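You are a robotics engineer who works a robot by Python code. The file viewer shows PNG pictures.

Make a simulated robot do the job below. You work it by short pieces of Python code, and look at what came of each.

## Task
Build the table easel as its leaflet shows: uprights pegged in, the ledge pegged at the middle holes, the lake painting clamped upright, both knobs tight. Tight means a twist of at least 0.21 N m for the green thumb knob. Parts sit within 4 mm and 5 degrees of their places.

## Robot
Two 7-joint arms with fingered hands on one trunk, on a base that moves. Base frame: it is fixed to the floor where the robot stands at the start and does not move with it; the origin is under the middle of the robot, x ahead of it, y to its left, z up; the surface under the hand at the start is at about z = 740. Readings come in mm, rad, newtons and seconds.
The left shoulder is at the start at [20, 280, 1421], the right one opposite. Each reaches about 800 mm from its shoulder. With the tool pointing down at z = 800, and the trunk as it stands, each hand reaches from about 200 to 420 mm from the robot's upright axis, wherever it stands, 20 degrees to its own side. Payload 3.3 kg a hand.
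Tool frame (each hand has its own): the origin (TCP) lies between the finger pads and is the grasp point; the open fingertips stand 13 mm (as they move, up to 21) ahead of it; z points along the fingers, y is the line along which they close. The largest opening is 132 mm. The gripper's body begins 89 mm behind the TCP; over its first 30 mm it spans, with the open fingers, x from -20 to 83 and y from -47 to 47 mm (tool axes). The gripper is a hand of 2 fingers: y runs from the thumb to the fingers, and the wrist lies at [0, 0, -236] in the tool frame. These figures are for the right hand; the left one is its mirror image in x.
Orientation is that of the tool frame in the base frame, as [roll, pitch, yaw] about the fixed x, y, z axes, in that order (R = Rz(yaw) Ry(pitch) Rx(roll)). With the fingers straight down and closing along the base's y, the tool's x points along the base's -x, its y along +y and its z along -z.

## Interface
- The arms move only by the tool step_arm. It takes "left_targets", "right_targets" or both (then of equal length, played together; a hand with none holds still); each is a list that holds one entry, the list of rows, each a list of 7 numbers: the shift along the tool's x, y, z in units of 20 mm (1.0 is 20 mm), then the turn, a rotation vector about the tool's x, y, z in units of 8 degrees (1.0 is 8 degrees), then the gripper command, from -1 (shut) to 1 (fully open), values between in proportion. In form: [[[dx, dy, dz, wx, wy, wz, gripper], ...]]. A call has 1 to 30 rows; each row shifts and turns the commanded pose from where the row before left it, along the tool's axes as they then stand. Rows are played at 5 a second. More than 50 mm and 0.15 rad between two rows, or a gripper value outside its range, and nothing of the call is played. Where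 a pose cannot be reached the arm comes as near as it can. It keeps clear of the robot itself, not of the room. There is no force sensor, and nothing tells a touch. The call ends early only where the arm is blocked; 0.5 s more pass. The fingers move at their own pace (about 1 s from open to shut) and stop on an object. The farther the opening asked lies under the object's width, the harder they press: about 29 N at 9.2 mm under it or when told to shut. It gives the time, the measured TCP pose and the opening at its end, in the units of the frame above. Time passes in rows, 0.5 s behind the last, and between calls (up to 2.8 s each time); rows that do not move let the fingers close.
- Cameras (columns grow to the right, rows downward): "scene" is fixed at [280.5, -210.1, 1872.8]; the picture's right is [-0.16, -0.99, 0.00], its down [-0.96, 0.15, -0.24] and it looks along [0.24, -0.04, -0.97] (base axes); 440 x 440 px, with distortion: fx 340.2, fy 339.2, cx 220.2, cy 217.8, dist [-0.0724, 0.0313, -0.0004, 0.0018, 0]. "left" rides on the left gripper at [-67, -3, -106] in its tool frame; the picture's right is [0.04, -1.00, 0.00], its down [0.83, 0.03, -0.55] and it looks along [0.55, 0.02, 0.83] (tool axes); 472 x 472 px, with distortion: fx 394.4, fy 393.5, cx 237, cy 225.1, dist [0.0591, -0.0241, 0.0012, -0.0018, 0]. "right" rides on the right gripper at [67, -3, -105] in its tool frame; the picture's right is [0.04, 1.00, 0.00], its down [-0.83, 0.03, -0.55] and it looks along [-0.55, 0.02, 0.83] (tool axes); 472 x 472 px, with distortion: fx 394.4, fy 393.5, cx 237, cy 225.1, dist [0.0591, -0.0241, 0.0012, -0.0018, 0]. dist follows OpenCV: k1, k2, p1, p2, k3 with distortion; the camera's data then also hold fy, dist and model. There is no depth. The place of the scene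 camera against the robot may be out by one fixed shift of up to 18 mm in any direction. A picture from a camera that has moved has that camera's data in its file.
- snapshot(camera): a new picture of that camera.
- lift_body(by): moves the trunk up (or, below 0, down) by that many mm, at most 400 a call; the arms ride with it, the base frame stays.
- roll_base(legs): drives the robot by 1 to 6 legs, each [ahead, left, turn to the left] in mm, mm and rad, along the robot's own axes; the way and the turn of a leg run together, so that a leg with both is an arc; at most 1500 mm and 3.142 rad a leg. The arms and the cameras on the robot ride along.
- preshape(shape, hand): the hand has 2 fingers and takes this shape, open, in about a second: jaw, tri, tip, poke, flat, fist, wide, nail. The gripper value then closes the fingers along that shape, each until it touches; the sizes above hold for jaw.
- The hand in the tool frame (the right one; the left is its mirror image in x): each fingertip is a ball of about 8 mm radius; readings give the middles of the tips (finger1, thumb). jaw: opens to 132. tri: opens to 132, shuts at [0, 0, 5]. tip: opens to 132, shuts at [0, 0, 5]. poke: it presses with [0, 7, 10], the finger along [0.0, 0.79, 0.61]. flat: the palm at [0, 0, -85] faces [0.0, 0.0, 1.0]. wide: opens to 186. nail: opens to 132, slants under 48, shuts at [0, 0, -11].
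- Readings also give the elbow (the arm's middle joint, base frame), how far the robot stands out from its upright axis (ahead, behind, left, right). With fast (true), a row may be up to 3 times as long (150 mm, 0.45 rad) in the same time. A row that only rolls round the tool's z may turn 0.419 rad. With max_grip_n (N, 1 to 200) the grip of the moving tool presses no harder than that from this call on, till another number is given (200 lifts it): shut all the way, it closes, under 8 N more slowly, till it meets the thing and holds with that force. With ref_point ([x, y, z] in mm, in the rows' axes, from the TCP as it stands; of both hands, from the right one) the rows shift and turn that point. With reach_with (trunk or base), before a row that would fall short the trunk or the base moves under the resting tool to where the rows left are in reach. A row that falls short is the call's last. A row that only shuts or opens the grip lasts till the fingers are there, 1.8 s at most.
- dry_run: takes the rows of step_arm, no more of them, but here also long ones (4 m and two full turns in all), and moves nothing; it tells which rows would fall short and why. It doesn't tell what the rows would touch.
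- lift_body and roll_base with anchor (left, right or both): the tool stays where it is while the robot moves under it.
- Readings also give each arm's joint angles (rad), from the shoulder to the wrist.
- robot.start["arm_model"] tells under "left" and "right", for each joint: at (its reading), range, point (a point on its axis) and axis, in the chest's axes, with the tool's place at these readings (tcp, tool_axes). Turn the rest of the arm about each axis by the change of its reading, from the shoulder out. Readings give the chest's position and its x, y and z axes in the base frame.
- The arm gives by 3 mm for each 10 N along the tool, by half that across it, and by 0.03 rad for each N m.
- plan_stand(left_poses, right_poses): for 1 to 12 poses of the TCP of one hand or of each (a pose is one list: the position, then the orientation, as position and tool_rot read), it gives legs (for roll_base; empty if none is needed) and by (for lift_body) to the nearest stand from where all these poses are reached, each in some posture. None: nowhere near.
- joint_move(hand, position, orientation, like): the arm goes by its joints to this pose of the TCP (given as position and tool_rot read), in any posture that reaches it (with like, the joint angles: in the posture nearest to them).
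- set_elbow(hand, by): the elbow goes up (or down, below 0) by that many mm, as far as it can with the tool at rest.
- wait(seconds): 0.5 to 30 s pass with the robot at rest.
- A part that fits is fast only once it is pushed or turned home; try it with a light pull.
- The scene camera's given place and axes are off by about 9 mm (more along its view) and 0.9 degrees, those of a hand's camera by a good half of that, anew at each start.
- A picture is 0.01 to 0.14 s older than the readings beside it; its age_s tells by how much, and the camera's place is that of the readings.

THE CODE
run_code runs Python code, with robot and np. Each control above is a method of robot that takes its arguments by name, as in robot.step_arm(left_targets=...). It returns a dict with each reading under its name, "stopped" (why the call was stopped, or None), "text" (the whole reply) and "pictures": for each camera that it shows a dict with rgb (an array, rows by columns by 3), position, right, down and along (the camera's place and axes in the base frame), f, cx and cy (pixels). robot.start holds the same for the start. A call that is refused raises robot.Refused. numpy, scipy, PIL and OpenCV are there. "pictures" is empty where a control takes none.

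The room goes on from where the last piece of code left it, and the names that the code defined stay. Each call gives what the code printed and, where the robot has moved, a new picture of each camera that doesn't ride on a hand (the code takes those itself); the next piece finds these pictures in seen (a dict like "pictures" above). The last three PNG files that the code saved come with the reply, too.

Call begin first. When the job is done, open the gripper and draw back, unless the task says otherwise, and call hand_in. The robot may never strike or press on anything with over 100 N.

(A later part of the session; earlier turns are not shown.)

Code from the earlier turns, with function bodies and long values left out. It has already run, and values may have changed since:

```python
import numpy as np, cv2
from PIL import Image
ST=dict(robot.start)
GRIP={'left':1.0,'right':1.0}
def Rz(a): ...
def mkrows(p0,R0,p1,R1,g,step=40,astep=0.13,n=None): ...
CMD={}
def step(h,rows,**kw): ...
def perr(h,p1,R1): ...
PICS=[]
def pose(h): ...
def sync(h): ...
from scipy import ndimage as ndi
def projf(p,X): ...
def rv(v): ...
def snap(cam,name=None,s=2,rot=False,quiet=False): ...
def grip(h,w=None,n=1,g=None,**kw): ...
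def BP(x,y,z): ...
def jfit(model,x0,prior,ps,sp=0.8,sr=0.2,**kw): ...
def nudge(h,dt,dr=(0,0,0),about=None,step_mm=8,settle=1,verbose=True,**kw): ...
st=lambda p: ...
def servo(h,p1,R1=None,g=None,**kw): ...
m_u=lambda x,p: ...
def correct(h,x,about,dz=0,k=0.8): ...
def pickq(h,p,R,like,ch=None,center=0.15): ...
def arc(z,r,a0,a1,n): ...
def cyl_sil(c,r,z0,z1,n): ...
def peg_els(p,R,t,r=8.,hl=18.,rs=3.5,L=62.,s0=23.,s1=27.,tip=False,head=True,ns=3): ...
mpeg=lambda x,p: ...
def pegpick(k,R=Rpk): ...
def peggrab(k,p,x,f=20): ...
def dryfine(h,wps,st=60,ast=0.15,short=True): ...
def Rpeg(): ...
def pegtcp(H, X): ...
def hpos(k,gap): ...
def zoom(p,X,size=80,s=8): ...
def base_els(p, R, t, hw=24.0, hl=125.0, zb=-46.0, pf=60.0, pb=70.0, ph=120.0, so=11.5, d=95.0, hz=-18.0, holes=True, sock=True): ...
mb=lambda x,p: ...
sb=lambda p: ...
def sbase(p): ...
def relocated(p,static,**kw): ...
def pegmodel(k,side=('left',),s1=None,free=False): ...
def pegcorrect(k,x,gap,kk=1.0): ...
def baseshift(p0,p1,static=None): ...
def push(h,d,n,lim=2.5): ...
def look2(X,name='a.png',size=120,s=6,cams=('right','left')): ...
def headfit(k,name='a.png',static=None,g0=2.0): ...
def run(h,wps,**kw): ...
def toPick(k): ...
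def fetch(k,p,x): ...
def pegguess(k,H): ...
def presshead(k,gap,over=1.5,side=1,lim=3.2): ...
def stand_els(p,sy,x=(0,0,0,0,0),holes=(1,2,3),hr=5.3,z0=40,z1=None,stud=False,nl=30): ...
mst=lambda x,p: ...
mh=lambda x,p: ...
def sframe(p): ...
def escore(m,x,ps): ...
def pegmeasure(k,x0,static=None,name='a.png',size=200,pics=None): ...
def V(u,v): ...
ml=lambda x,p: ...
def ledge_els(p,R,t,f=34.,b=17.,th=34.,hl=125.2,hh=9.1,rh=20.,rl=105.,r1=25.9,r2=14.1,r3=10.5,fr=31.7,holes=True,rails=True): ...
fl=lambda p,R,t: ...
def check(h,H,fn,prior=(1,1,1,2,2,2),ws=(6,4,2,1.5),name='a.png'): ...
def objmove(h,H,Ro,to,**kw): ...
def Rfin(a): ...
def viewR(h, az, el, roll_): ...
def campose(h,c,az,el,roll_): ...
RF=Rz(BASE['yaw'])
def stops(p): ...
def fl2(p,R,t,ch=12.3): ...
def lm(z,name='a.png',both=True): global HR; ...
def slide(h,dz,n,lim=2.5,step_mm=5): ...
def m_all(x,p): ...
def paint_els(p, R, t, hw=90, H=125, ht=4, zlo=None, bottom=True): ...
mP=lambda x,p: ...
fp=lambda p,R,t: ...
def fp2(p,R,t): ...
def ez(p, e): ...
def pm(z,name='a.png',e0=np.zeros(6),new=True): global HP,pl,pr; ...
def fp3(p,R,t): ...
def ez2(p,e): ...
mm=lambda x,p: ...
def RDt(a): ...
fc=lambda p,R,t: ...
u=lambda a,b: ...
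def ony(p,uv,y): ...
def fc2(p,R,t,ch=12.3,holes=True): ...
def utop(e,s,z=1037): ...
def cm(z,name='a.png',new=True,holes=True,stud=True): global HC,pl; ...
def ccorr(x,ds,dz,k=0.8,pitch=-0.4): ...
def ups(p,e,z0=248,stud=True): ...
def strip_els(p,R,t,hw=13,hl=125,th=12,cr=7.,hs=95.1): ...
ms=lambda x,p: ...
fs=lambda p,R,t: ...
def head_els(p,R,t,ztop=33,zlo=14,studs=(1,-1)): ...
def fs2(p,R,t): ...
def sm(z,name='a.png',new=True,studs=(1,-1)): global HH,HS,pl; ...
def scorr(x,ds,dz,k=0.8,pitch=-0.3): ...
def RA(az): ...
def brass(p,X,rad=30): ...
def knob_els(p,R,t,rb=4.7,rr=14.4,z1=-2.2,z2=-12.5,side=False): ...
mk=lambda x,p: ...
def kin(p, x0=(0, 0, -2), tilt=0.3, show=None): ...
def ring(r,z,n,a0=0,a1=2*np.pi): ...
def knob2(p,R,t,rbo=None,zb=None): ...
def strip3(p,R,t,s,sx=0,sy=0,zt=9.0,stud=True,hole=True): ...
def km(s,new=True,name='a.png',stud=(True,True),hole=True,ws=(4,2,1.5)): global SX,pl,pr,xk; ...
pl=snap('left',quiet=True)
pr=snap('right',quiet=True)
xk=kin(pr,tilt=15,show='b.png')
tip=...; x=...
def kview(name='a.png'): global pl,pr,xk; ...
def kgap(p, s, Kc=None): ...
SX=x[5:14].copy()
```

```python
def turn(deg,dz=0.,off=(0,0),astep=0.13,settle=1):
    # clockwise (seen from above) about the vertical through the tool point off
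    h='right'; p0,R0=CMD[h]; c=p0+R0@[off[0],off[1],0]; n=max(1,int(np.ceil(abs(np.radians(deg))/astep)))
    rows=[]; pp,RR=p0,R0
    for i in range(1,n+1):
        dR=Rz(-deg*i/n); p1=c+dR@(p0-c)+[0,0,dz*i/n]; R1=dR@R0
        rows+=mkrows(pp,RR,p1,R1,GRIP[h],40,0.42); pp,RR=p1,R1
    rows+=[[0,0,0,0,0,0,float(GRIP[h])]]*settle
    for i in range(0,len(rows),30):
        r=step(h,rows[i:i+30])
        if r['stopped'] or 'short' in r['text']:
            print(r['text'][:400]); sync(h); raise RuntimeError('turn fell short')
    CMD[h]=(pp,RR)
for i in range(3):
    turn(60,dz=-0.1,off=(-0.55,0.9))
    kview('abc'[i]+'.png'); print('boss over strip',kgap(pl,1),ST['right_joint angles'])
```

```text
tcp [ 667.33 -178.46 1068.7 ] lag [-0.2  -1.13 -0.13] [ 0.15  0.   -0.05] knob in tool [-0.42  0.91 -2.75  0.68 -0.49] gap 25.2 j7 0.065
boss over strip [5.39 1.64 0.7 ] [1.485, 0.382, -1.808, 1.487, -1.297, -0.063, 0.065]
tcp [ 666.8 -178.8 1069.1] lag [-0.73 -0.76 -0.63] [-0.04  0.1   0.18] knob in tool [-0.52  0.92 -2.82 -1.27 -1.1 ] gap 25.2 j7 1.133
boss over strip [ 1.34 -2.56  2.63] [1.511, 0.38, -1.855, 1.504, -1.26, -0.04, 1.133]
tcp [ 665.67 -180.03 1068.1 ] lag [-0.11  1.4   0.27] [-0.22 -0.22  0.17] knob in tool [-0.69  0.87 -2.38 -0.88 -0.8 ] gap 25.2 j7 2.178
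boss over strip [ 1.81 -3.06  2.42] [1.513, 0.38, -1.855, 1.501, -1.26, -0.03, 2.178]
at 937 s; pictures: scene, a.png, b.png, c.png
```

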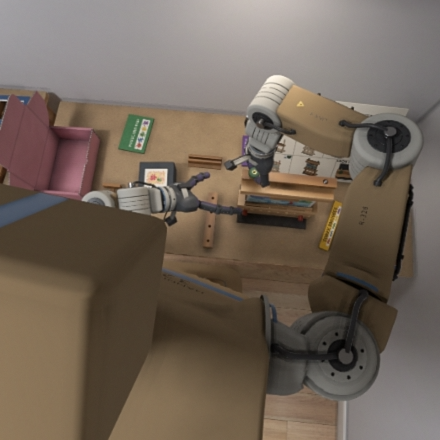

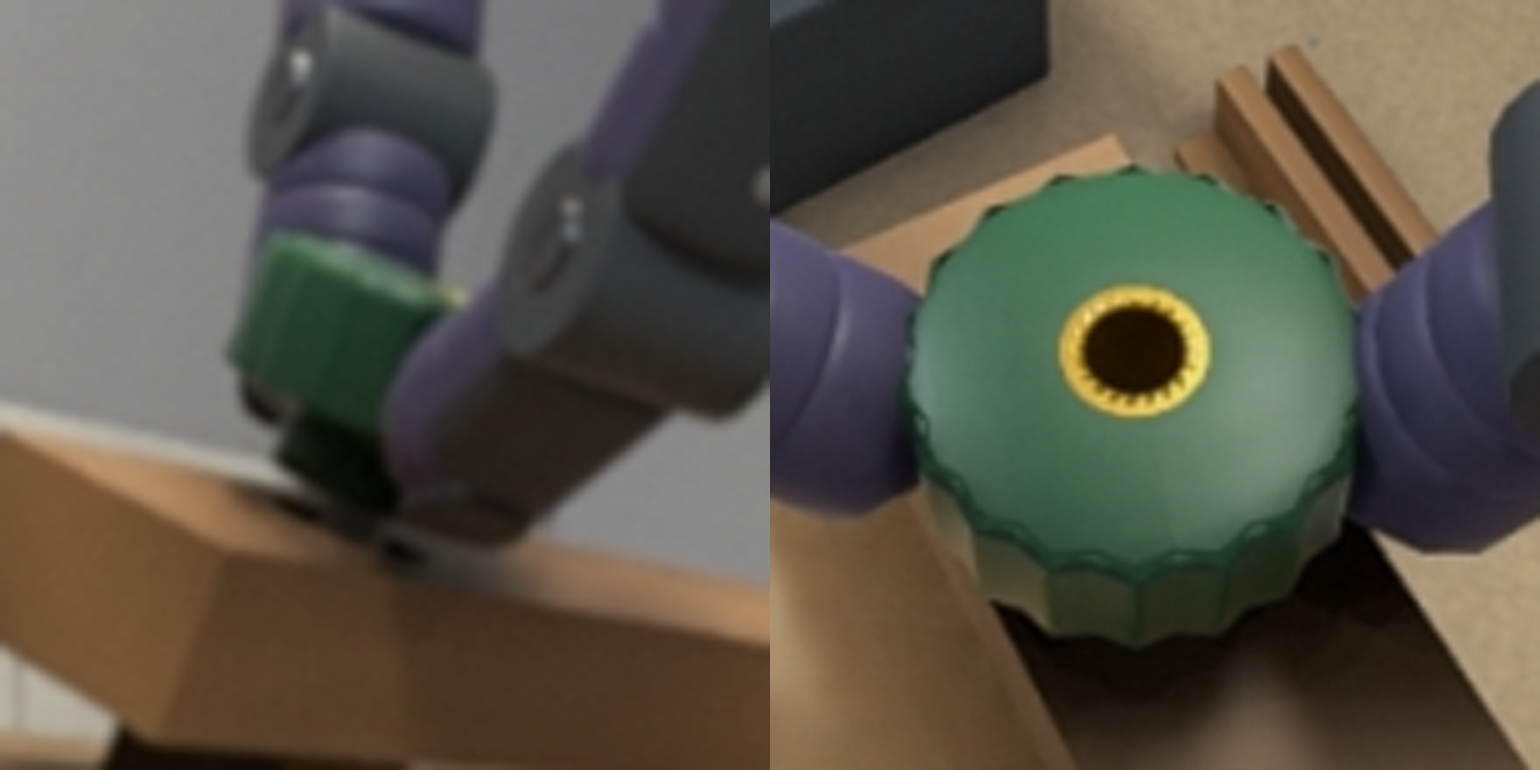

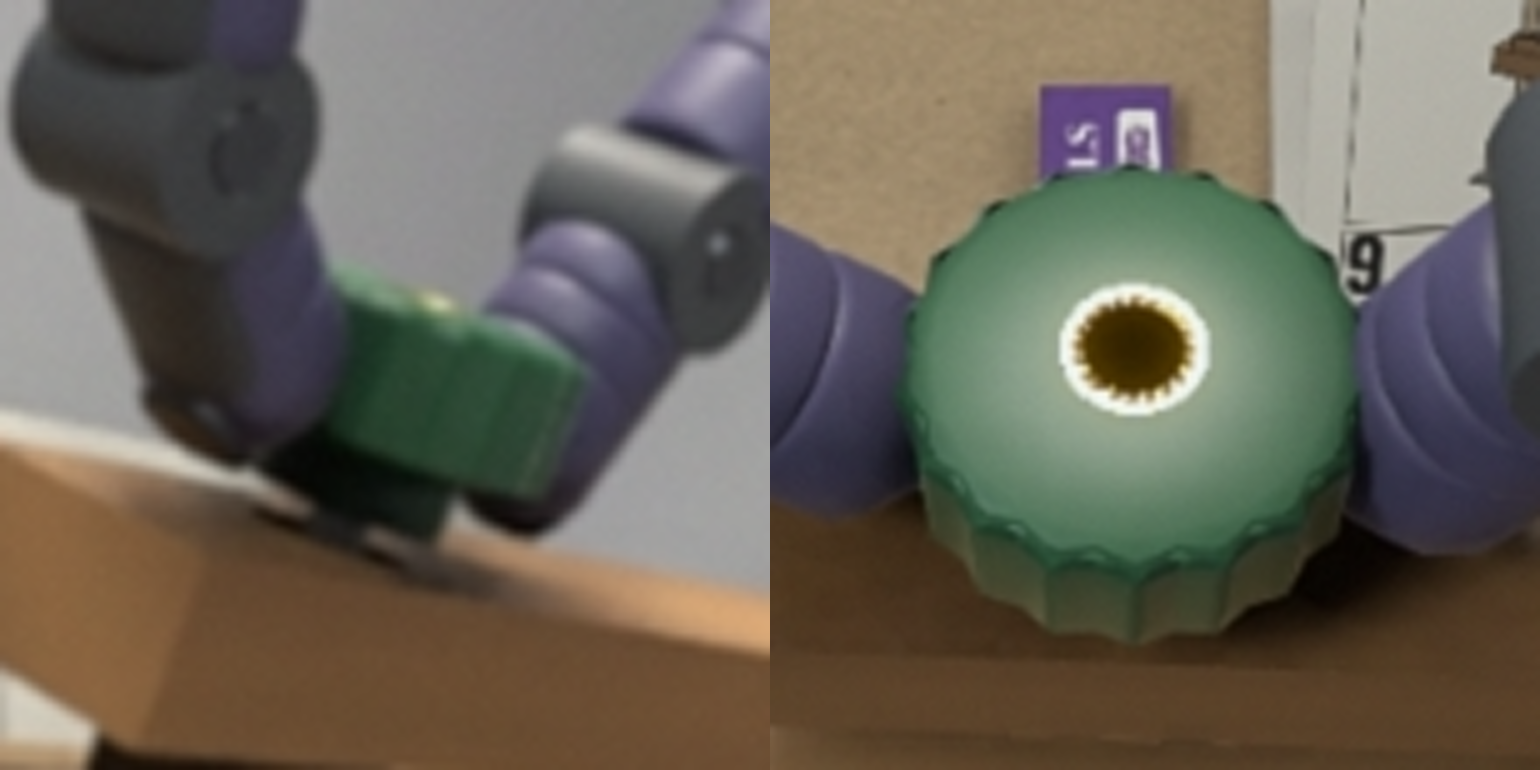

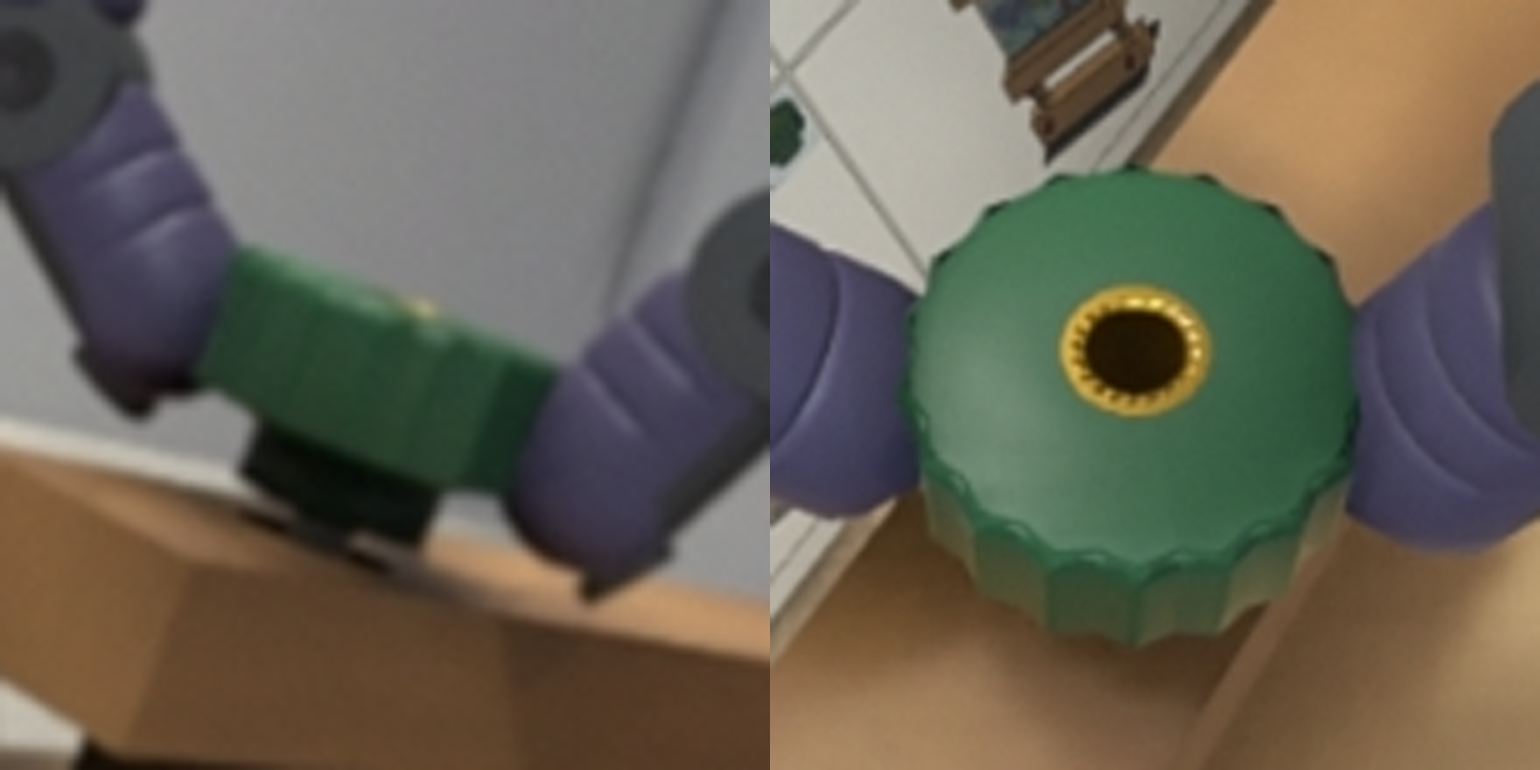

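```python
def ribphase(p,xk,n=None,show=False):
    t,R=p['tcp']; a=np.radians(np.r_[np.arange(-55,55,0.5),np.arange(125,235,0.5)]); out=[]
    im=p['rgb'].astype(float); G=(im[...,1]-0.5*im[...,0]-0.5*im[...,2])/(im.sum(2)+30); I=np.log(im.mean(2)+5)
    prof=np.zeros(len(a)); near=np.cos(a)>0
    for r,z,w in [(14.5,-1.8,1),(14.9,-1.8,1)]:
        X=t+(np.c_[r*np.cos(a),r*np.sin(a),-z+0*a]+xk[:3])@R.T; uv=projf(p,X)
        prof+=np.where(near,0,ndi.map_coordinates(G,[uv[:,1],uv[:,0]],order=1))
    for r,z in [(14.3,-12.6),(14.7,-12.6)]:
        X=t+(np.c_[r*np.cos(a),r*np.sin(a),-z+0*a]+xk[:3])@R.T; uv=projf(p,X)
        prof+=np.where(near,ndi.map_coordinates(G,[uv[:,1],uv[:,0]],order=1),0)
    res={}
    for nn in (range(14,26) if n is None else [n]):
        zs=[]
        for m_ in (near,~near):
            y=prof[m_]-ndi.gaussian_filter1d(prof[m_],30); w=np.hanning(m_.sum()); zs.append((y*w*np.exp(1j*nn*a[m_])).sum()/w.sum())
        res[nn]=zs
    if n is None: return {k:np.round(np.abs(v),4) for k,v in res.items()}
    return np.degrees(np.angle(res[n]))/n
print(ribphase(pr,xk))
```

```text
{14: array([0.01, 0.  ]), 15: array([0.01, 0.  ]), 16: array([0.01, 0.01]), 17: array([0.02, 0.01]), 18: array([0.02, 0.01]), 19: array([0.02, 0.01]), 20: array([0.01, 0.01]), 21: array([0.01, 0.01]), 22: array([0.01, 0.01]), 23: array([0., 0.]), 24: array([0., 0.]), 25: array([0., 0.])}
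at 937 s; pictures: none, as the robot has not moved
```

```python
for p in [q_ for q_ in PICS[-16:] if q_['cam']=='right']:
    xk_=kin(p,tilt=2); print(p['id'],ribphase(p,xk_,18))
def regrip(back,zt=-1.6,opn=38):
    global xk,pr
    grip('right',opn,n=2)
    turn(-back,astep=0.3,off=(-0.3,0.9),settle=1)
    for i in range(3):
        pr=snap('right',quiet=True); xk=kin(pr); R=CMD['right'][1]; d=xk[:3]-[-0.3,0.7,zt]
        print('  knob in tool',xk[:3])
        if np.hypot(d[0],d[1])<0.6 and abs(d[2])<0.9: break
        nudge('right',R@(d*[0.8,0.8,0.7]),step_mm=3,verbose=False)
    grip('right',g=-1,n=3,max_grip_n=200)
    pr=snap('right',quiet=True); xk=kin(pr,tilt=2); print('  gripped',xk,ribphase(pr,xk,18),ST['right_joint angles'])
nudge('right',[0,0,1.0],verbose=False)
regrip(270)
kview('a.png'); print('boss over strip',kgap(pl,1))
```

```text
293 [-2.15 -1.65]
295 [-2.12 -2.08]
297 [-3.4 -1.9]
299 [-3.2  -2.27]
301 [-3.67 -2.13]
303 [-2.96 -2.76]
305 [-2.04 -3.32]
307 [-2.45 -3.32]
right gap 37.5 [[0.0, 26.6, 5.6], [0.6, -28.0, 5.1]] pos [ 664.75 -178.51 1069.7 ]
  knob in tool [-1.58  1.44 -1.48]
  knob in tool [-0.21  0.97 -1.18]
right gap 24.0 [[0.0, 18.4, 5.0], [-0.4, -18.9, 4.6]] pos [ 664.74 -177.28 1068.8 ]
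  gripped [-0.28 -0.03 -1.72 -0.82  0.77] [7.55 6.77] [1.74, 0.271, -2.278, 1.587, -0.906, 0.152, -2.347]
tcp [ 664.74 -177.28 1068.8 ] lag [ 0.97 -1.26  0.49] [-0.08 -0.03  0.35] knob in tool [-0.24 -0.04 -1.8  -0.94  0.89] gap 24.0 j7 -2.347
boss over strip [ 0.68 -1.2   1.63]
at 944 s; pictures: scene, a.png
```

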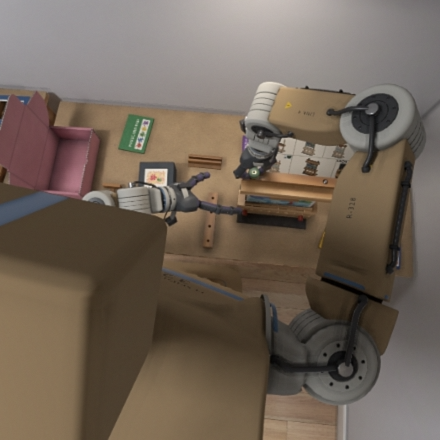

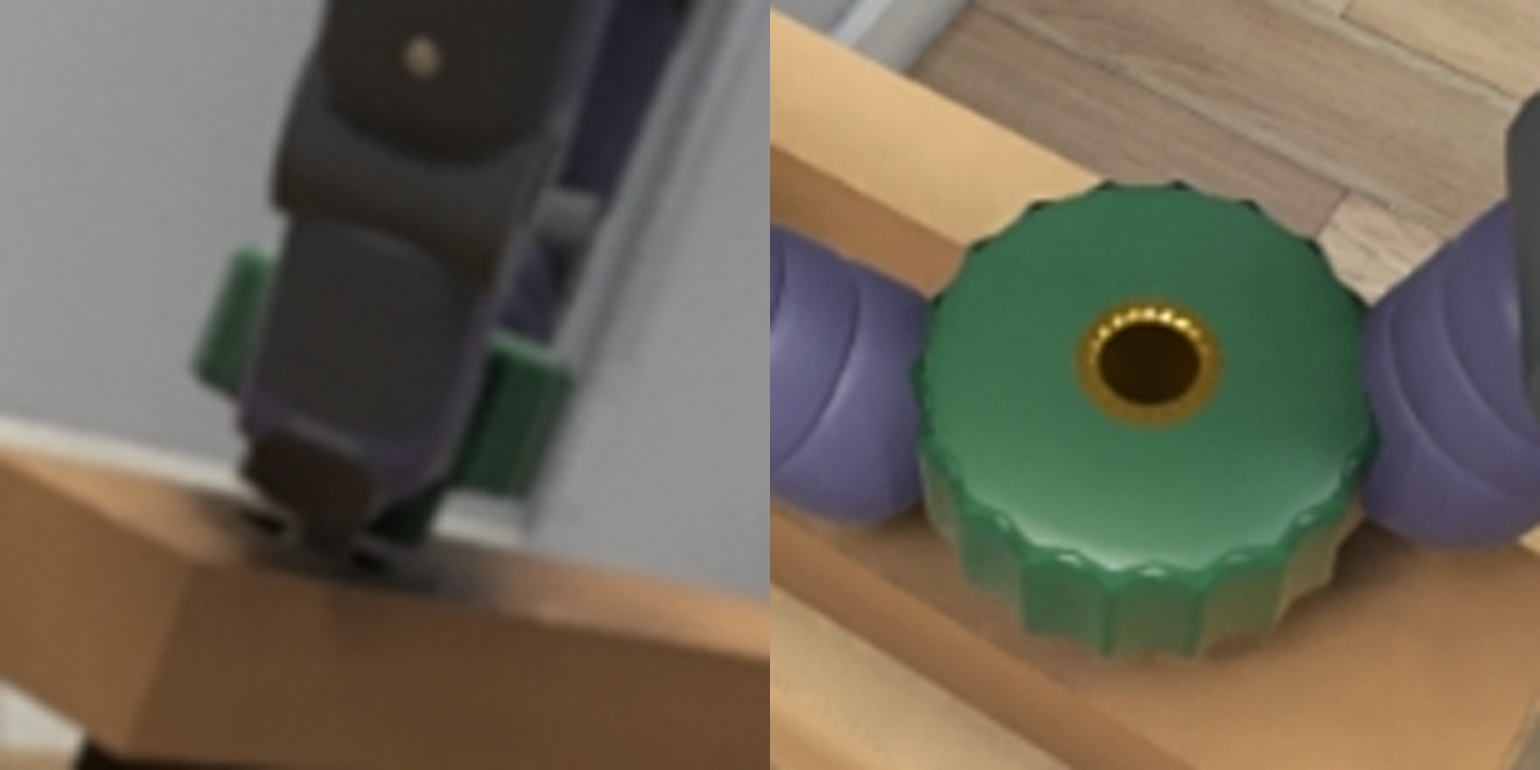

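```python
def kstate(s=None):
    global pr,xk,pl
    pr=snap('right',quiet=True); xk=kin(pr,tilt=1.5); e,a=perr('right',*CMD['right']); ph=ribphase(pr,xk,18); g=''
    if s is not None:
        pl=snap('left',quiet=True); g='gap to strip %.2f'%kgap(pl,s)[2]
    print('lag',e,'ang',a,'knob',xk[:3],'ribs',ph,'open',ST['right_finger_gap'],'j7',ST['right_joint angles'][6],g)
    return ph,a[2]
def wrap20(x): return (x+10)%20-10
def stroke(total,s,chunk=30,pitch=1.0,lim=2.5):
    ph0,a0=kstate(); done=0
    while done<total-1e-6:
        c=min(chunk,total-done); turn(c,dz=-pitch*c/360,off=xk[:2]); done+=c
        ph,a=kstate(s if done>=total-1e-6 else None); sl=np.mean(wrap20(ph-ph0))
        if abs(sl)>lim or abs(a-a0)>0.6:
            print('resistance after',done,'slip',sl,'lag',a-a0); return False
    return True
ok=stroke(270,1)
kview('a.png')
```

```text
lag [ 0.97 -1.26  0.49] ang [-0.08 -0.03  0.35] knob [-0.3  -0.03 -1.71] ribs [7.59 6.72] open 24.0 j7 -2.347 
lag [ 0.31 -0.77 -0.2 ] ang [-0.25 -0.33  0.32] knob [-0.7   0.02 -1.05] ribs [6.23 5.73] open 24.0 j7 -1.881 
lag [ 1.42 -1.33 -0.28] ang [-0.33 -0.06  0.17] knob [-0.44  0.12 -1.32] ribs [5.09 5.97] open 24.1 j7 -1.398 
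lag [ 1.54 -1.67 -0.26] ang [-0.25  0.01  0.31] knob [ 0.05  0.13 -2.17] ribs [4.23 5.54] open 24.1 j7 -0.909 
lag [-0.46 -1.44  0.05] ang [-0.33 -0.04  0.21] knob [-0.22  0.23 -1.68] ribs [5.19 5.83] open 24.1 j7 -0.424 
lag [-0.77 -1.68 -0.83] ang [0.09 0.24 0.24] knob [-0.17  0.11 -1.7 ] ribs [5.07 5.71] open 24.1 j7 0.094 
lag [-1.1  -0.79 -0.71] ang [0.   0.05 0.38] knob [ 0.28  0.16 -2.39] ribs [5.52 5.41] open 24.4 j7 0.62 
lag [-1.14 -1.36 -0.7 ] ang [-0.33 -0.02  0.07] knob [ 0.35  0.13 -2.5 ] ribs [5.99 5.28] open 24.4 j7 1.117 
lag [-0.89 -1.32 -0.78] ang [-0.29 -0.18  0.2 ] knob [ 0.38  0.15 -2.56] ribs [6.16 5.17] open 24.2 j7 1.655 
lag [ 0.1  -1.61 -0.76] ang [-0.4   0.09  0.4 ] knob [-0.05  0.16 -1.95] ribs [6.3  5.52] open 24.2 j7 2.178 gap to strip 0.70
tcp [ 664.87 -178.17 1069.3 ] lag [ 0.1  -1.61 -0.76] [-0.4   0.09  0.4 ] knob in tool [-0.13  0.16 -1.79 -1.2  -1.3 ] gap 24.2 j7 2.178
at 956 s; pictures: scene, a.png
```

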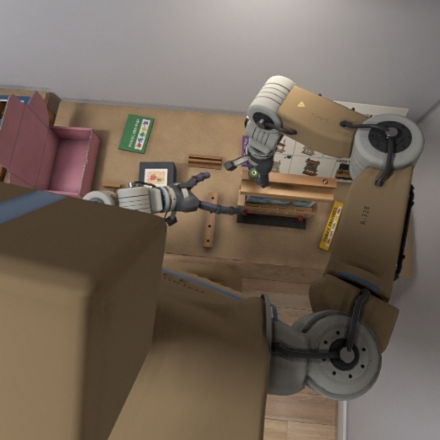

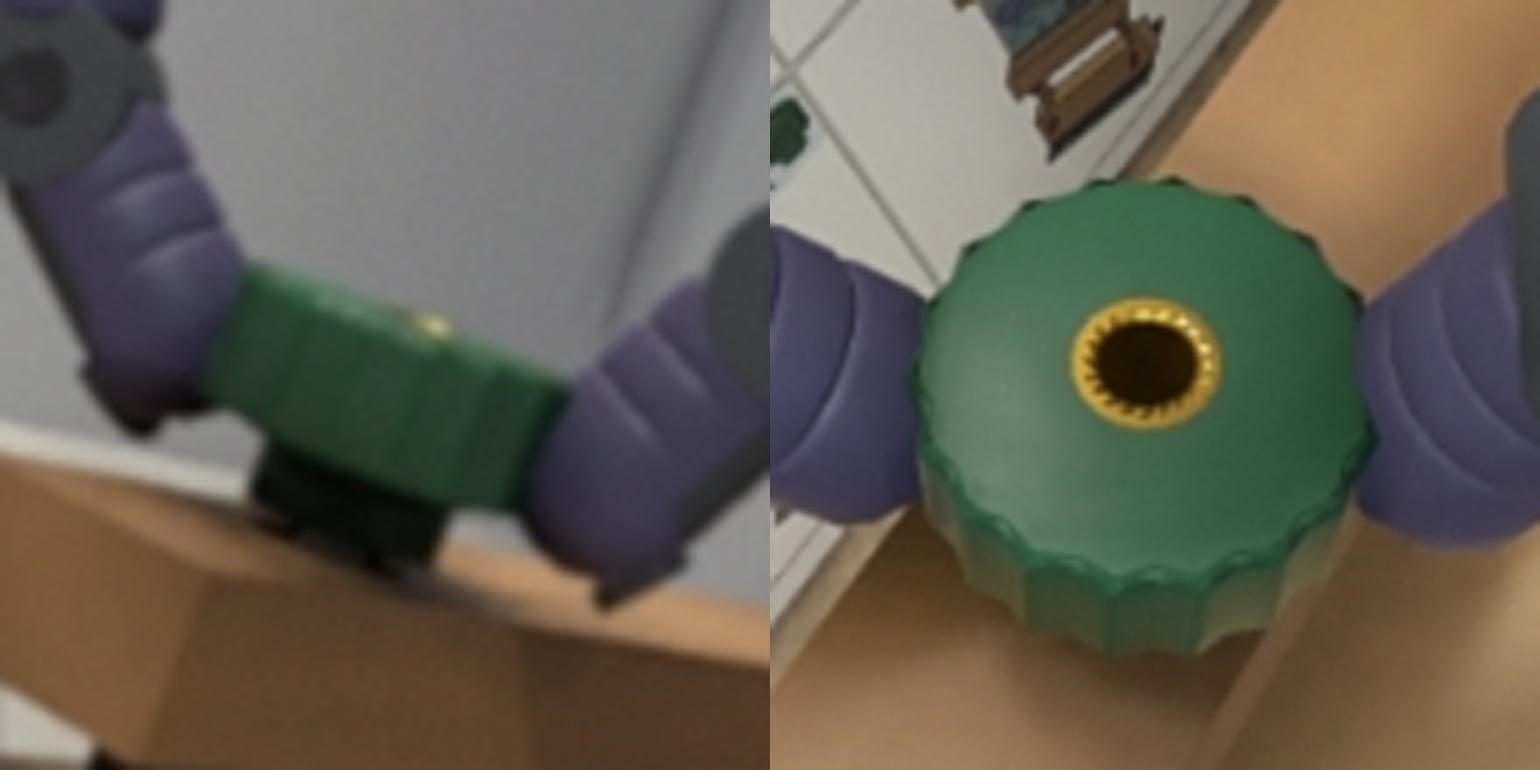

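```python
regrip(270,zt=-1.3)
ok=stroke(270,1,chunk=18)
kview('a.png')
```

```text
right gap 37.3 [[0.1, 27.0, 5.3], [-0.2, -26.5, 5.4]] pos [ 664.43 -178.08 1069.7 ]
  knob in tool [-0.95  0.36 -0.71]
  knob in tool [-0.8   0.19 -1.23]
  knob in tool [-0.54  0.25 -1.68]
right gap 24.6 [[0.3, 19.9, 4.9], [-0.7, -19.2, 4.5]] pos [ 664.67 -177.4  1068.6 ]
  gripped [-0.6   0.75 -2.36 -0.38  1.28] [-3.39 -4.31] [1.726, 0.276, -2.258, 1.58, -0.923, 0.145, -2.361]
lag [-0.09 -1.14 -0.52] ang [ 0.03 -0.1   0.18] knob [-0.65  0.74 -2.29] ribs [-3.57 -4.61] open 24.6 j7 -2.361 
lag [-0.5  -1.74  0.23] ang [-0.12 -0.36  0.17] knob [-1.08  0.75 -1.59] ribs [-4.6  -4.85] open 24.6 j7 -2.079 
lag [-0.58 -1.95  0.28] ang [-0.15 -0.08  0.51] knob [-0.67  0.84 -2.3 ] ribs [-5.1  -4.96] open 24.6 j7 -1.787 
lag [ 0.22 -2.16 -0.07] ang [-0.31 -0.22  0.15] knob [-1.02  0.87 -1.25] ribs [-5.23 -4.97] open 24.6 j7 -1.503 
lag [ 0.2  -2.29  0.18] ang [-0.24 -0.15  0.32] knob [-0.55  0.85 -2.31] ribs [-5.93 -4.78] open 24.6 j7 -1.213 
lag [-0.08 -2.99 -0.47] ang [-0.16 -0.14  0.31] knob [-0.47  0.9  -2.33] ribs [-6.21 -5.3 ] open 24.6 j7 -0.92 
lag [-0.12 -2.9  -0.32] ang [-0.35  0.07  0.24] knob [-0.49  0.9  -2.41] ribs [-6.44 -5.45] open 24.6 j7 -0.63 
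lag [ 0.63 -2.23 -1.27] ang [ 0.01 -0.04  0.12] knob [-0.43  0.9  -1.77] ribs [-5.19 -5.22] open 24.4 j7 -0.332 
lag [ 0.57 -2.22 -1.12] ang [-0.21  0.05  0.51] knob [-0.42  0.82 -1.99] ribs [-6.27 -5.71] open 24.4 j7 -0.007 
lag [-0.5  -1.23 -0.87] ang [-0.3  -0.02  0.21] knob [-0.75  0.79 -1.29] ribs [-5.75 -5.91] open 24.4 j7 0.311 
lag [-0.55 -1.13 -1.12] ang [-0.31 -0.    0.26] knob [-0.28  0.8  -1.91] ribs [-5.66 -5.3 ] open 24.4 j7 0.604 
lag [-0.67 -0.89 -0.87] ang [-0.26 -0.07  0.43] knob [-0.15  0.75 -2.46] ribs [-4.76 -4.96] open 24.7 j7 0.923 
lag [-0.45 -0.63 -1.52] ang [-0.1  -0.01  0.37] knob [-0.42  0.66 -1.87] ribs [-4.52 -6.04] open 24.7 j7 1.25 
lag [-0.32 -0.79 -0.87] ang [-0.58 -0.2   0.42] knob [-0.31  0.69 -2.1 ] ribs [-4.21 -5.71] open 24.7 j7 1.571 
lag [ 0.07 -0.97 -0.92] ang [-0.49 -0.05  0.06] knob [-0.38  0.68 -1.91] ribs [-4.25 -5.73] open 24.7 j7 1.864 
lag [-0.77 -0.84 -0.97] ang [-0.27  0.09  0.34] knob [-0.62  0.62 -1.59] ribs [-4.46 -6.12] open 24.7 j7 2.18 gap to strip 0.41
tcp [ 664.38 -179.44 1068.3 ] lag [-0.77 -0.84 -0.97] [-0.27  0.09  0.34] knob in tool [-0.76  0.62 -1.35 -0.89 -1.05] gap 24.7 j7 2.18
at 980 s; pictures: scene, a.png
```

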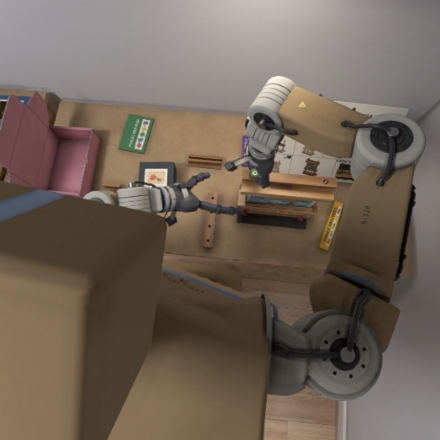

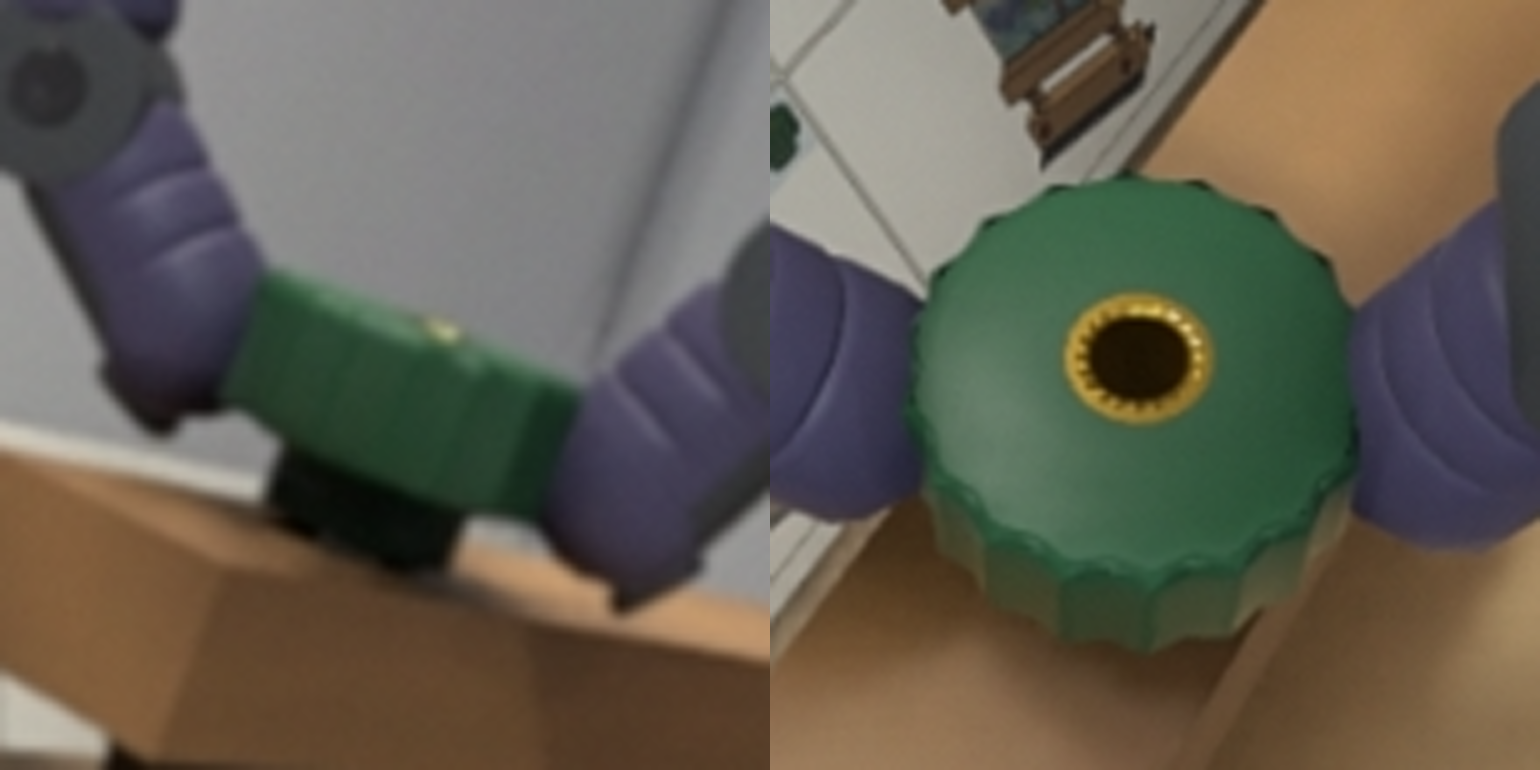

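```python
regrip(270,zt=-1.3)
ok=stroke(270,1,chunk=12)
kview('a.png')
```

```text
right gap 38.3 [[-0.2, 27.1, 5.8], [0.5, -27.3, 5.3]] pos [ 664.45 -177.77 1068.6 ]
  knob in tool [ 1.43  1.9  -1.63]
  knob in tool [-0.44  0.3  -1.09]
right gap 25.3 [[-0.4, 19.1, 4.0], [0.0, -18.8, 3.9]] pos [ 664.72 -179.56 1067.2 ]
  gripped [-0.43  0.53 -1.73 -0.37  1.32] [5.13 4.25] [1.716, 0.278, -2.26, 1.571, -0.92, 0.14, -2.363]
lag [1.3  0.25 0.36] ang [ 0.03 -0.22  0.52] knob [-0.48  0.52 -1.66] ribs [4.94 4.12] open 25.3 j7 -2.363 
lag [-0.66 -0.45 -1.47] ang [-0.16 -0.33  0.27] knob [-0.53  0.6  -1.19] ribs [4.71 3.68] open 24.9 j7 -2.176 
lag [ 0.31 -0.94 -2.71] ang [-0.17 -0.23  0.24] knob [-0.79  0.64 -0.83] ribs [4.36 3.85] open 24.9 j7 -1.99 
lag [ 0.81 -0.9  -1.54] ang [-0.32 -0.06  0.22] knob [-0.04  0.63 -2.07] ribs [4.06 3.94] open 24.9 j7 -1.798 
lag [ 1.45 -0.91 -1.57] ang [ 0.12 -0.14  0.25] knob [-0.32  0.72 -1.53] ribs [3.41 3.85] open 24.9 j7 -1.6 
lag [ 0.78 -0.82 -1.21] ang [-0.18 -0.27  0.4 ] knob [-0.76  0.76 -0.81] ribs [3.37 3.72] open 24.9 j7 -1.414 
lag [ 1.18 -1.26 -1.24] ang [-0.43 -0.36  0.66] knob [-0.74  0.69 -0.78] ribs [3.35 3.85] open 24.9 j7 -1.22 
lag [ 0.32 -0.65 -3.07] ang [-0.24 -0.23  0.4 ] knob [-0.16  0.71 -1.72] ribs [2.92 3.6 ] open 24.9 j7 -1.028 
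lag [ 0.2  -0.95 -3.01] ang [ 0.04 -0.34  0.49] knob [ 0.14  0.77 -2.13] ribs [2.47 3.99] open 24.9 j7 -0.829 
lag [-0.19 -0.49 -1.54] ang [-0.18 -0.2   0.64] knob [-0.28  0.78 -1.47] ribs [2.98 3.84] open 24.9 j7 -0.639 
lag [ 0.62 -0.75 -2.77] ang [-0.1  -0.04  0.5 ] knob [-0.29  0.8  -1.28] ribs [3.41 3.7 ] open 24.9 j7 -0.438 
lag [ 0.07 -0.31 -2.21] ang [-0.36 -0.14  0.13] knob [-0.41  0.77 -1.14] ribs [3.45 3.9 ] open 24.9 j7 -0.255 
lag [-0.32 -0.61 -0.84] ang [-0.36 -0.01  0.28] knob [-0.39  0.72 -1.27] ribs [3.79 4.02] open 25.0 j7 -0.017 
lag [-0.25 -0.74 -0.97] ang [-0.4  -0.19  0.2 ] knob [-0.48  0.69 -0.86] ribs [2.78 3.76] open 24.9 j7 0.176 
lag [-0.44 -0.68 -0.91] ang [ 0.05 -0.13  0.57] knob [-0.1   0.66 -1.48] ribs [4.46 3.74] open 24.9 j7 0.415 
lag [-0.72 -0.58 -1.04] ang [-0.14 -0.3   0.38] knob [-0.11  0.67 -1.42] ribs [4.06 3.8 ] open 24.9 j7 0.602 
lag [ 0.12 -0.77 -2.57] ang [-0.38  0.1   0.29] knob [ 0.08  0.68 -1.81] ribs [3.91 3.79] open 24.9 j7 0.826 
lag [-0.02 -0.82 -2.61] ang [-0.22  0.02  0.16] knob [ 0.26  0.6  -2.16] ribs [4.18 3.39] open 24.9 j7 1.023 
lag [-0.33 -0.92 -2.64] ang [-0.05 -0.07  0.48] knob [-0.26  0.62 -1.21] ribs [5.5  4.16] open 24.9 j7 1.239 
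lag [ 0.18 -0.88 -1.47] ang [-0.26 -0.11  0.4 ] knob [-0.07  0.59 -1.67] ribs [5.12 3.55] open 24.9 j7 1.44 
lag [-0.22 -0.9  -1.71] ang [-0.18 -0.11  0.55] knob [-0.21  0.62 -1.11] ribs [4.57 3.79] open 24.9 j7 1.67 
lag [ 0.24 -0.85 -1.64] ang [-0.4  -0.12  0.46] knob [-0.41  0.63 -0.95] ribs [4.82 3.71] open 24.9 j7 1.866 
lag [ 0.   -1.06 -1.37] ang [-0.29 -0.02  0.15] knob [-0.21  0.63 -1.14] ribs [4.65 3.97] open 24.9 j7 2.08 
lag [ 0.44 -0.77 -0.49] ang [-0.37  0.04  0.34] knob [-0.55  0.6  -0.66] ribs [4.59 4.15] open 24.9 j7 2.182 gap to strip 0.02
tcp [ 664.94 -180.01 1067.3 ] lag [ 0.44 -0.77 -0.49] [-0.37  0.04  0.34] knob in tool [-0.54  0.59 -0.66 -1.23 -0.62] gap 24.9 j7 2.182
at 1007 s; pictures: scene, a.png
```

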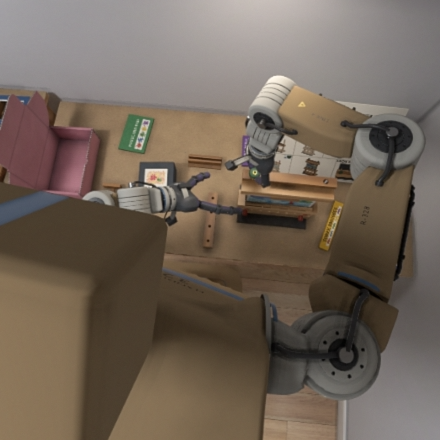

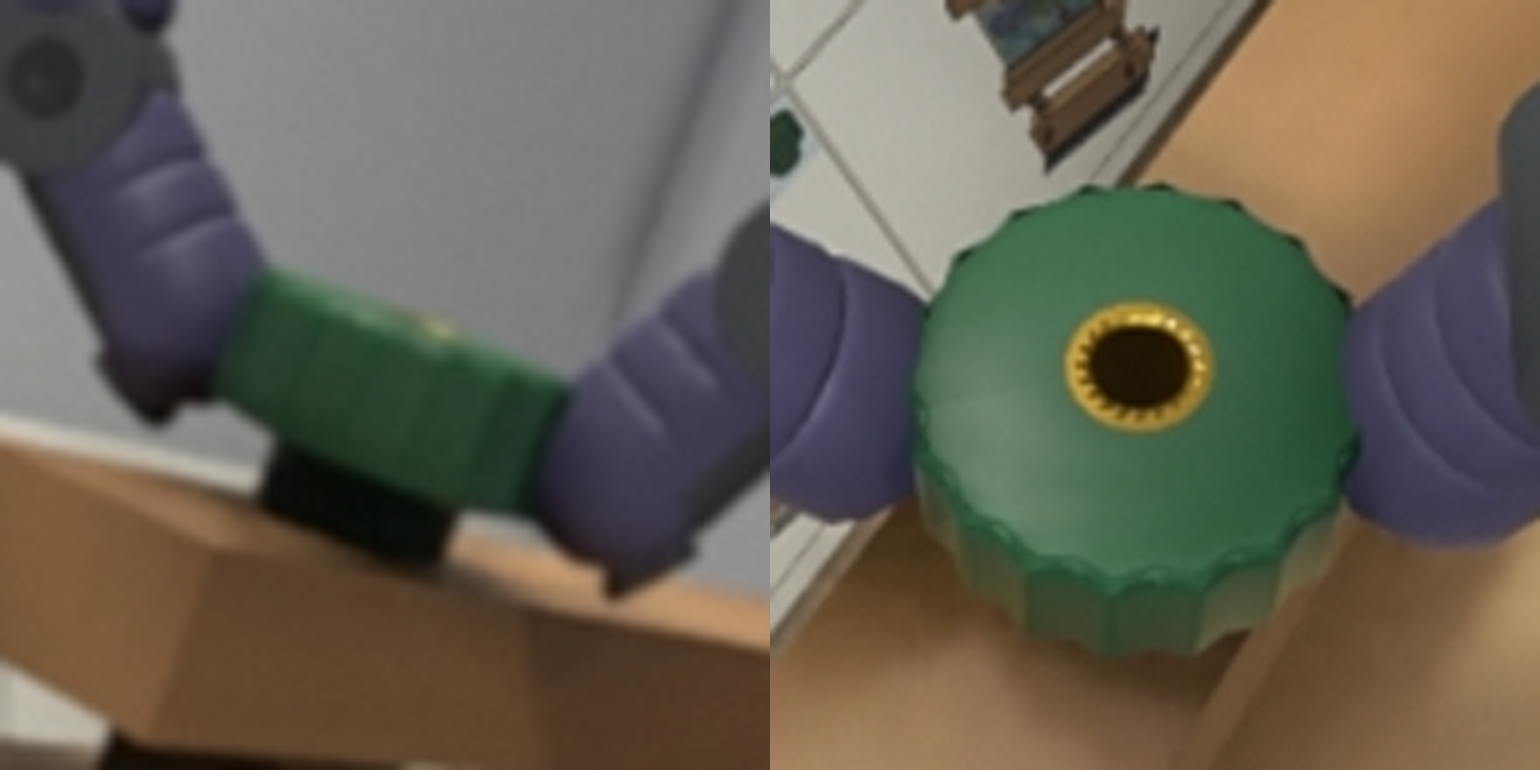

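```python
regrip(270,zt=-1.3)
ok=stroke(264,1,chunk=8)
kview('a.png')
```

```text
right gap 38.7 [[0.4, 26.5, 5.1], [-0.2, -27.1, 3.3]] pos [ 664.65 -179.68 1067.5 ]
  knob in tool [ 0.28  0.65 -0.05]
  knob in tool [-0.84  0.49 -1.73]
right gap 24.7 [[-1.1, 18.9, 4.1], [0.3, -19.1, 3.2]] pos [ 666.06 -178.37 1068.  ]
  gripped [-1.34  0.02 -1.79 -0.59  1.41] [-5.38 -6.29] [1.693, 0.29, -2.213, 1.553, -0.965, 0.131, -2.391]
lag [ 0.45 -1.02 -2.06] ang [-0.06 -0.41  0.47] knob [-1.38  0.02 -1.73] ribs [-5.42 -6.22] open 24.7 j7 -2.391 
lag [ 1.33 -0.68 -1.39] ang [-0.13 -0.04  0.55] knob [-1.34  0.05 -1.74] ribs [-5.98 -6.36] open 24.7 j7 -2.265 
lag [ 1.54 -1.02 -1.41] ang [-0.36 -0.07  0.57] knob [-1.29  0.07 -1.84] ribs [-5.82 -6.51] open 24.7 j7 -2.136 
lag [ 1.67 -0.76 -1.53] ang [ 0.01 -0.33  0.42] knob [-1.21  0.14 -2.08] ribs [-6.41 -6.57] open 24.9 j7 -2.011 
lag [ 1.58 -0.85 -1.55] ang [-0.21 -0.43  0.32] knob [-1.39  0.2  -1.66] ribs [-6.73 -6.23] open 24.9 j7 -1.887 
lag [-0.36 -1.15 -0.87] ang [-0.42 -0.26  0.4 ] knob [-1.07  0.16 -2.07] ribs [-6.6  -6.61] open 24.9 j7 -1.752 
lag [-0.45 -1.01 -1.  ] ang [-0.27 -0.38  0.6 ] knob [-0.97  0.16 -2.13] ribs [-6.92 -6.58] open 24.9 j7 -1.623 
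lag [-0.41 -1.02 -0.92] ang [-0.   -0.24  0.27] knob [-1.56  0.29 -1.31] ribs [-7.53 -6.18] open 24.9 j7 -1.499 
lag [ 0.3  -1.85 -1.24] ang [-0.36 -0.29  0.29] knob [-1.35  0.26 -1.66] ribs [-7.23 -6.2 ] open 24.9 j7 -1.375 
lag [ 1.47  0.69 -1.66] ang [-0.15 -0.23  0.14] knob [-1.1   0.2  -2.11] ribs [-7.58 -6.94] open 24.9 j7 -1.243 
lag [ 0.87 -1.84 -3.09] ang [-0.22 -0.24  0.22] knob [-0.94  0.21 -1.63] ribs [-7.72 -7.01] open 24.9 j7 -1.11 
lag [ 0.76  0.12 -1.41] ang [-0.22 -0.04  0.36] knob [-1.03  0.27 -1.66] ribs [-7.94 -6.6 ] open 24.9 j7 -0.977 
lag [ 1.31 -0.94 -1.73] ang [-0.17  0.01  0.49] knob [-0.93  0.22 -1.88] ribs [-7.65 -6.67] open 24.9 j7 -0.838 
lag [ 1.13 -0.73 -2.15] ang [-0.27  0.19  0.34] knob [-0.9  0.2 -1.6] ribs [-7.05 -6.52] open 24.9 j7 -0.71 
lag [ 1.45 -0.87 -1.87] ang [-0.3  -0.2   0.31] knob [-1.34  0.26 -1.09] ribs [-7.6 -6.7] open 24.9 j7 -0.583 
lag [ 1.07 -0.97 -1.9 ] ang [-0.27  0.08  0.33] knob [-1.41  0.27 -0.92] ribs [-8.   -6.46] open 24.9 j7 -0.447 
lag [ 0.97 -0.97 -1.92] ang [-0.01 -0.22  0.41] knob [-1.19  0.28 -1.33] ribs [-7.81 -6.38] open 24.9 j7 -0.3 
lag [ 0.09 -1.05 -2.04] ang [ 0.06 -0.06  0.43] knob [-1.23  0.28 -1.11] ribs [-7.21 -6.34] open 24.9 j7 -0.169 
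lag [ 0.58 -1.17 -1.96] ang [-0.13 -0.05  0.34] knob [-1.33  0.23 -1.04] ribs [-6.6  -6.44] open 24.9 j7 -0.002 
lag [ 0.92 -0.35 -2.79] ang [-0.18 -0.    0.41] knob [-1.25  0.17 -0.99] ribs [-6.64 -6.59] open 24.9 j7 0.134 
lag [ 0.64 -0.2  -2.61] ang [-0.27  0.1   0.49] knob [-1.24  0.19 -1.15] ribs [-6.76 -6.64] open 24.9 j7 0.264 
lag [ 0.4  -2.09 -2.63] ang [-0.26 -0.03  0.29] knob [-1.15  0.18 -1.39] ribs [-7.51 -6.58] open 24.9 j7 0.414 
lag [ 0.02 -1.74 -3.15] ang [-0.31 -0.02  0.31] knob [-1.2   0.15 -1.18] ribs [-6.73 -6.92] open 24.9 j7 0.543 
lag [ 0.39 -1.06 -3.57] ang [-0.14 -0.08  0.39] knob [-1.05  0.15 -1.73] ribs [-6.99 -6.5 ] open 24.9 j7 0.675 
lag [ 1.05 -1.36 -2.2 ] ang [-0.31 -0.12  0.46] knob [-0.93  0.21 -1.87] ribs [-6.3  -5.98] open 24.9 j7 0.838 
lag [ 0.68 -1.22 -2.22] ang [-0.15 -0.04  0.38] knob [-0.95  0.14 -1.81] ribs [-5.78 -6.63] open 24.9 j7 0.969 
lag [ 0.91 -1.33 -2.14] ang [-0.38 -0.14  0.29] knob [-1.05  0.2  -1.86] ribs [-5.88 -6.81] open 24.9 j7 1.098 
lag [ 0.51 -1.7  -1.56] ang [-0.18 -0.17  0.43] knob [-1.07  0.16 -1.67] ribs [-5.3  -7.05] open 24.9 j7 1.25 
lag [ 0.66 -1.71 -1.59] ang [-0.16 -0.21  0.45] knob [-1.08  0.17 -1.75] ribs [-5.22 -6.72] open 24.9 j7 1.384 
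lag [ 0.78 -1.54 -1.61] ang [-0.28 -0.27  0.35] knob [-1.23  0.21 -1.5 ] ribs [-5.56 -6.63] open 24.9 j7 1.513 
lag [ 0.69 -1.61 -1.63] ang [-0.47 -0.14  0.6 ] knob [-1.16  0.22 -1.46] ribs [-5.56 -6.63] open 24.9 j7 1.676 
lag [ 0.66 -1.49 -1.65] ang [-0.25  0.03  0.34] knob [-1.3   0.24 -1.26] ribs [-6.22 -6.53] open 24.7 j7 1.805 
lag [ 0.78 -1.43 -1.67] ang [-0.41 -0.01  0.36] knob [-1.49  0.24 -0.91] ribs [-6.09 -7.03] open 24.7 j7 1.936 
lag [ 0.24 -1.45 -2.5 ] ang [-0.21 -0.03  0.55] knob [-1.51  0.26 -0.97] ribs [-5.68 -7.06] open 24.7 j7 2.084 gap to strip -0.18
tcp [ 664.53 -178.06 1067.7 ] lag [ 0.24 -1.45 -2.5 ] [-0.21 -0.03  0.55] knob in tool [-1.52  0.26 -0.94 -0.38 -0.84] gap 24.7 j7 2.084
at 1040 s; pictures: scene, a.png
```

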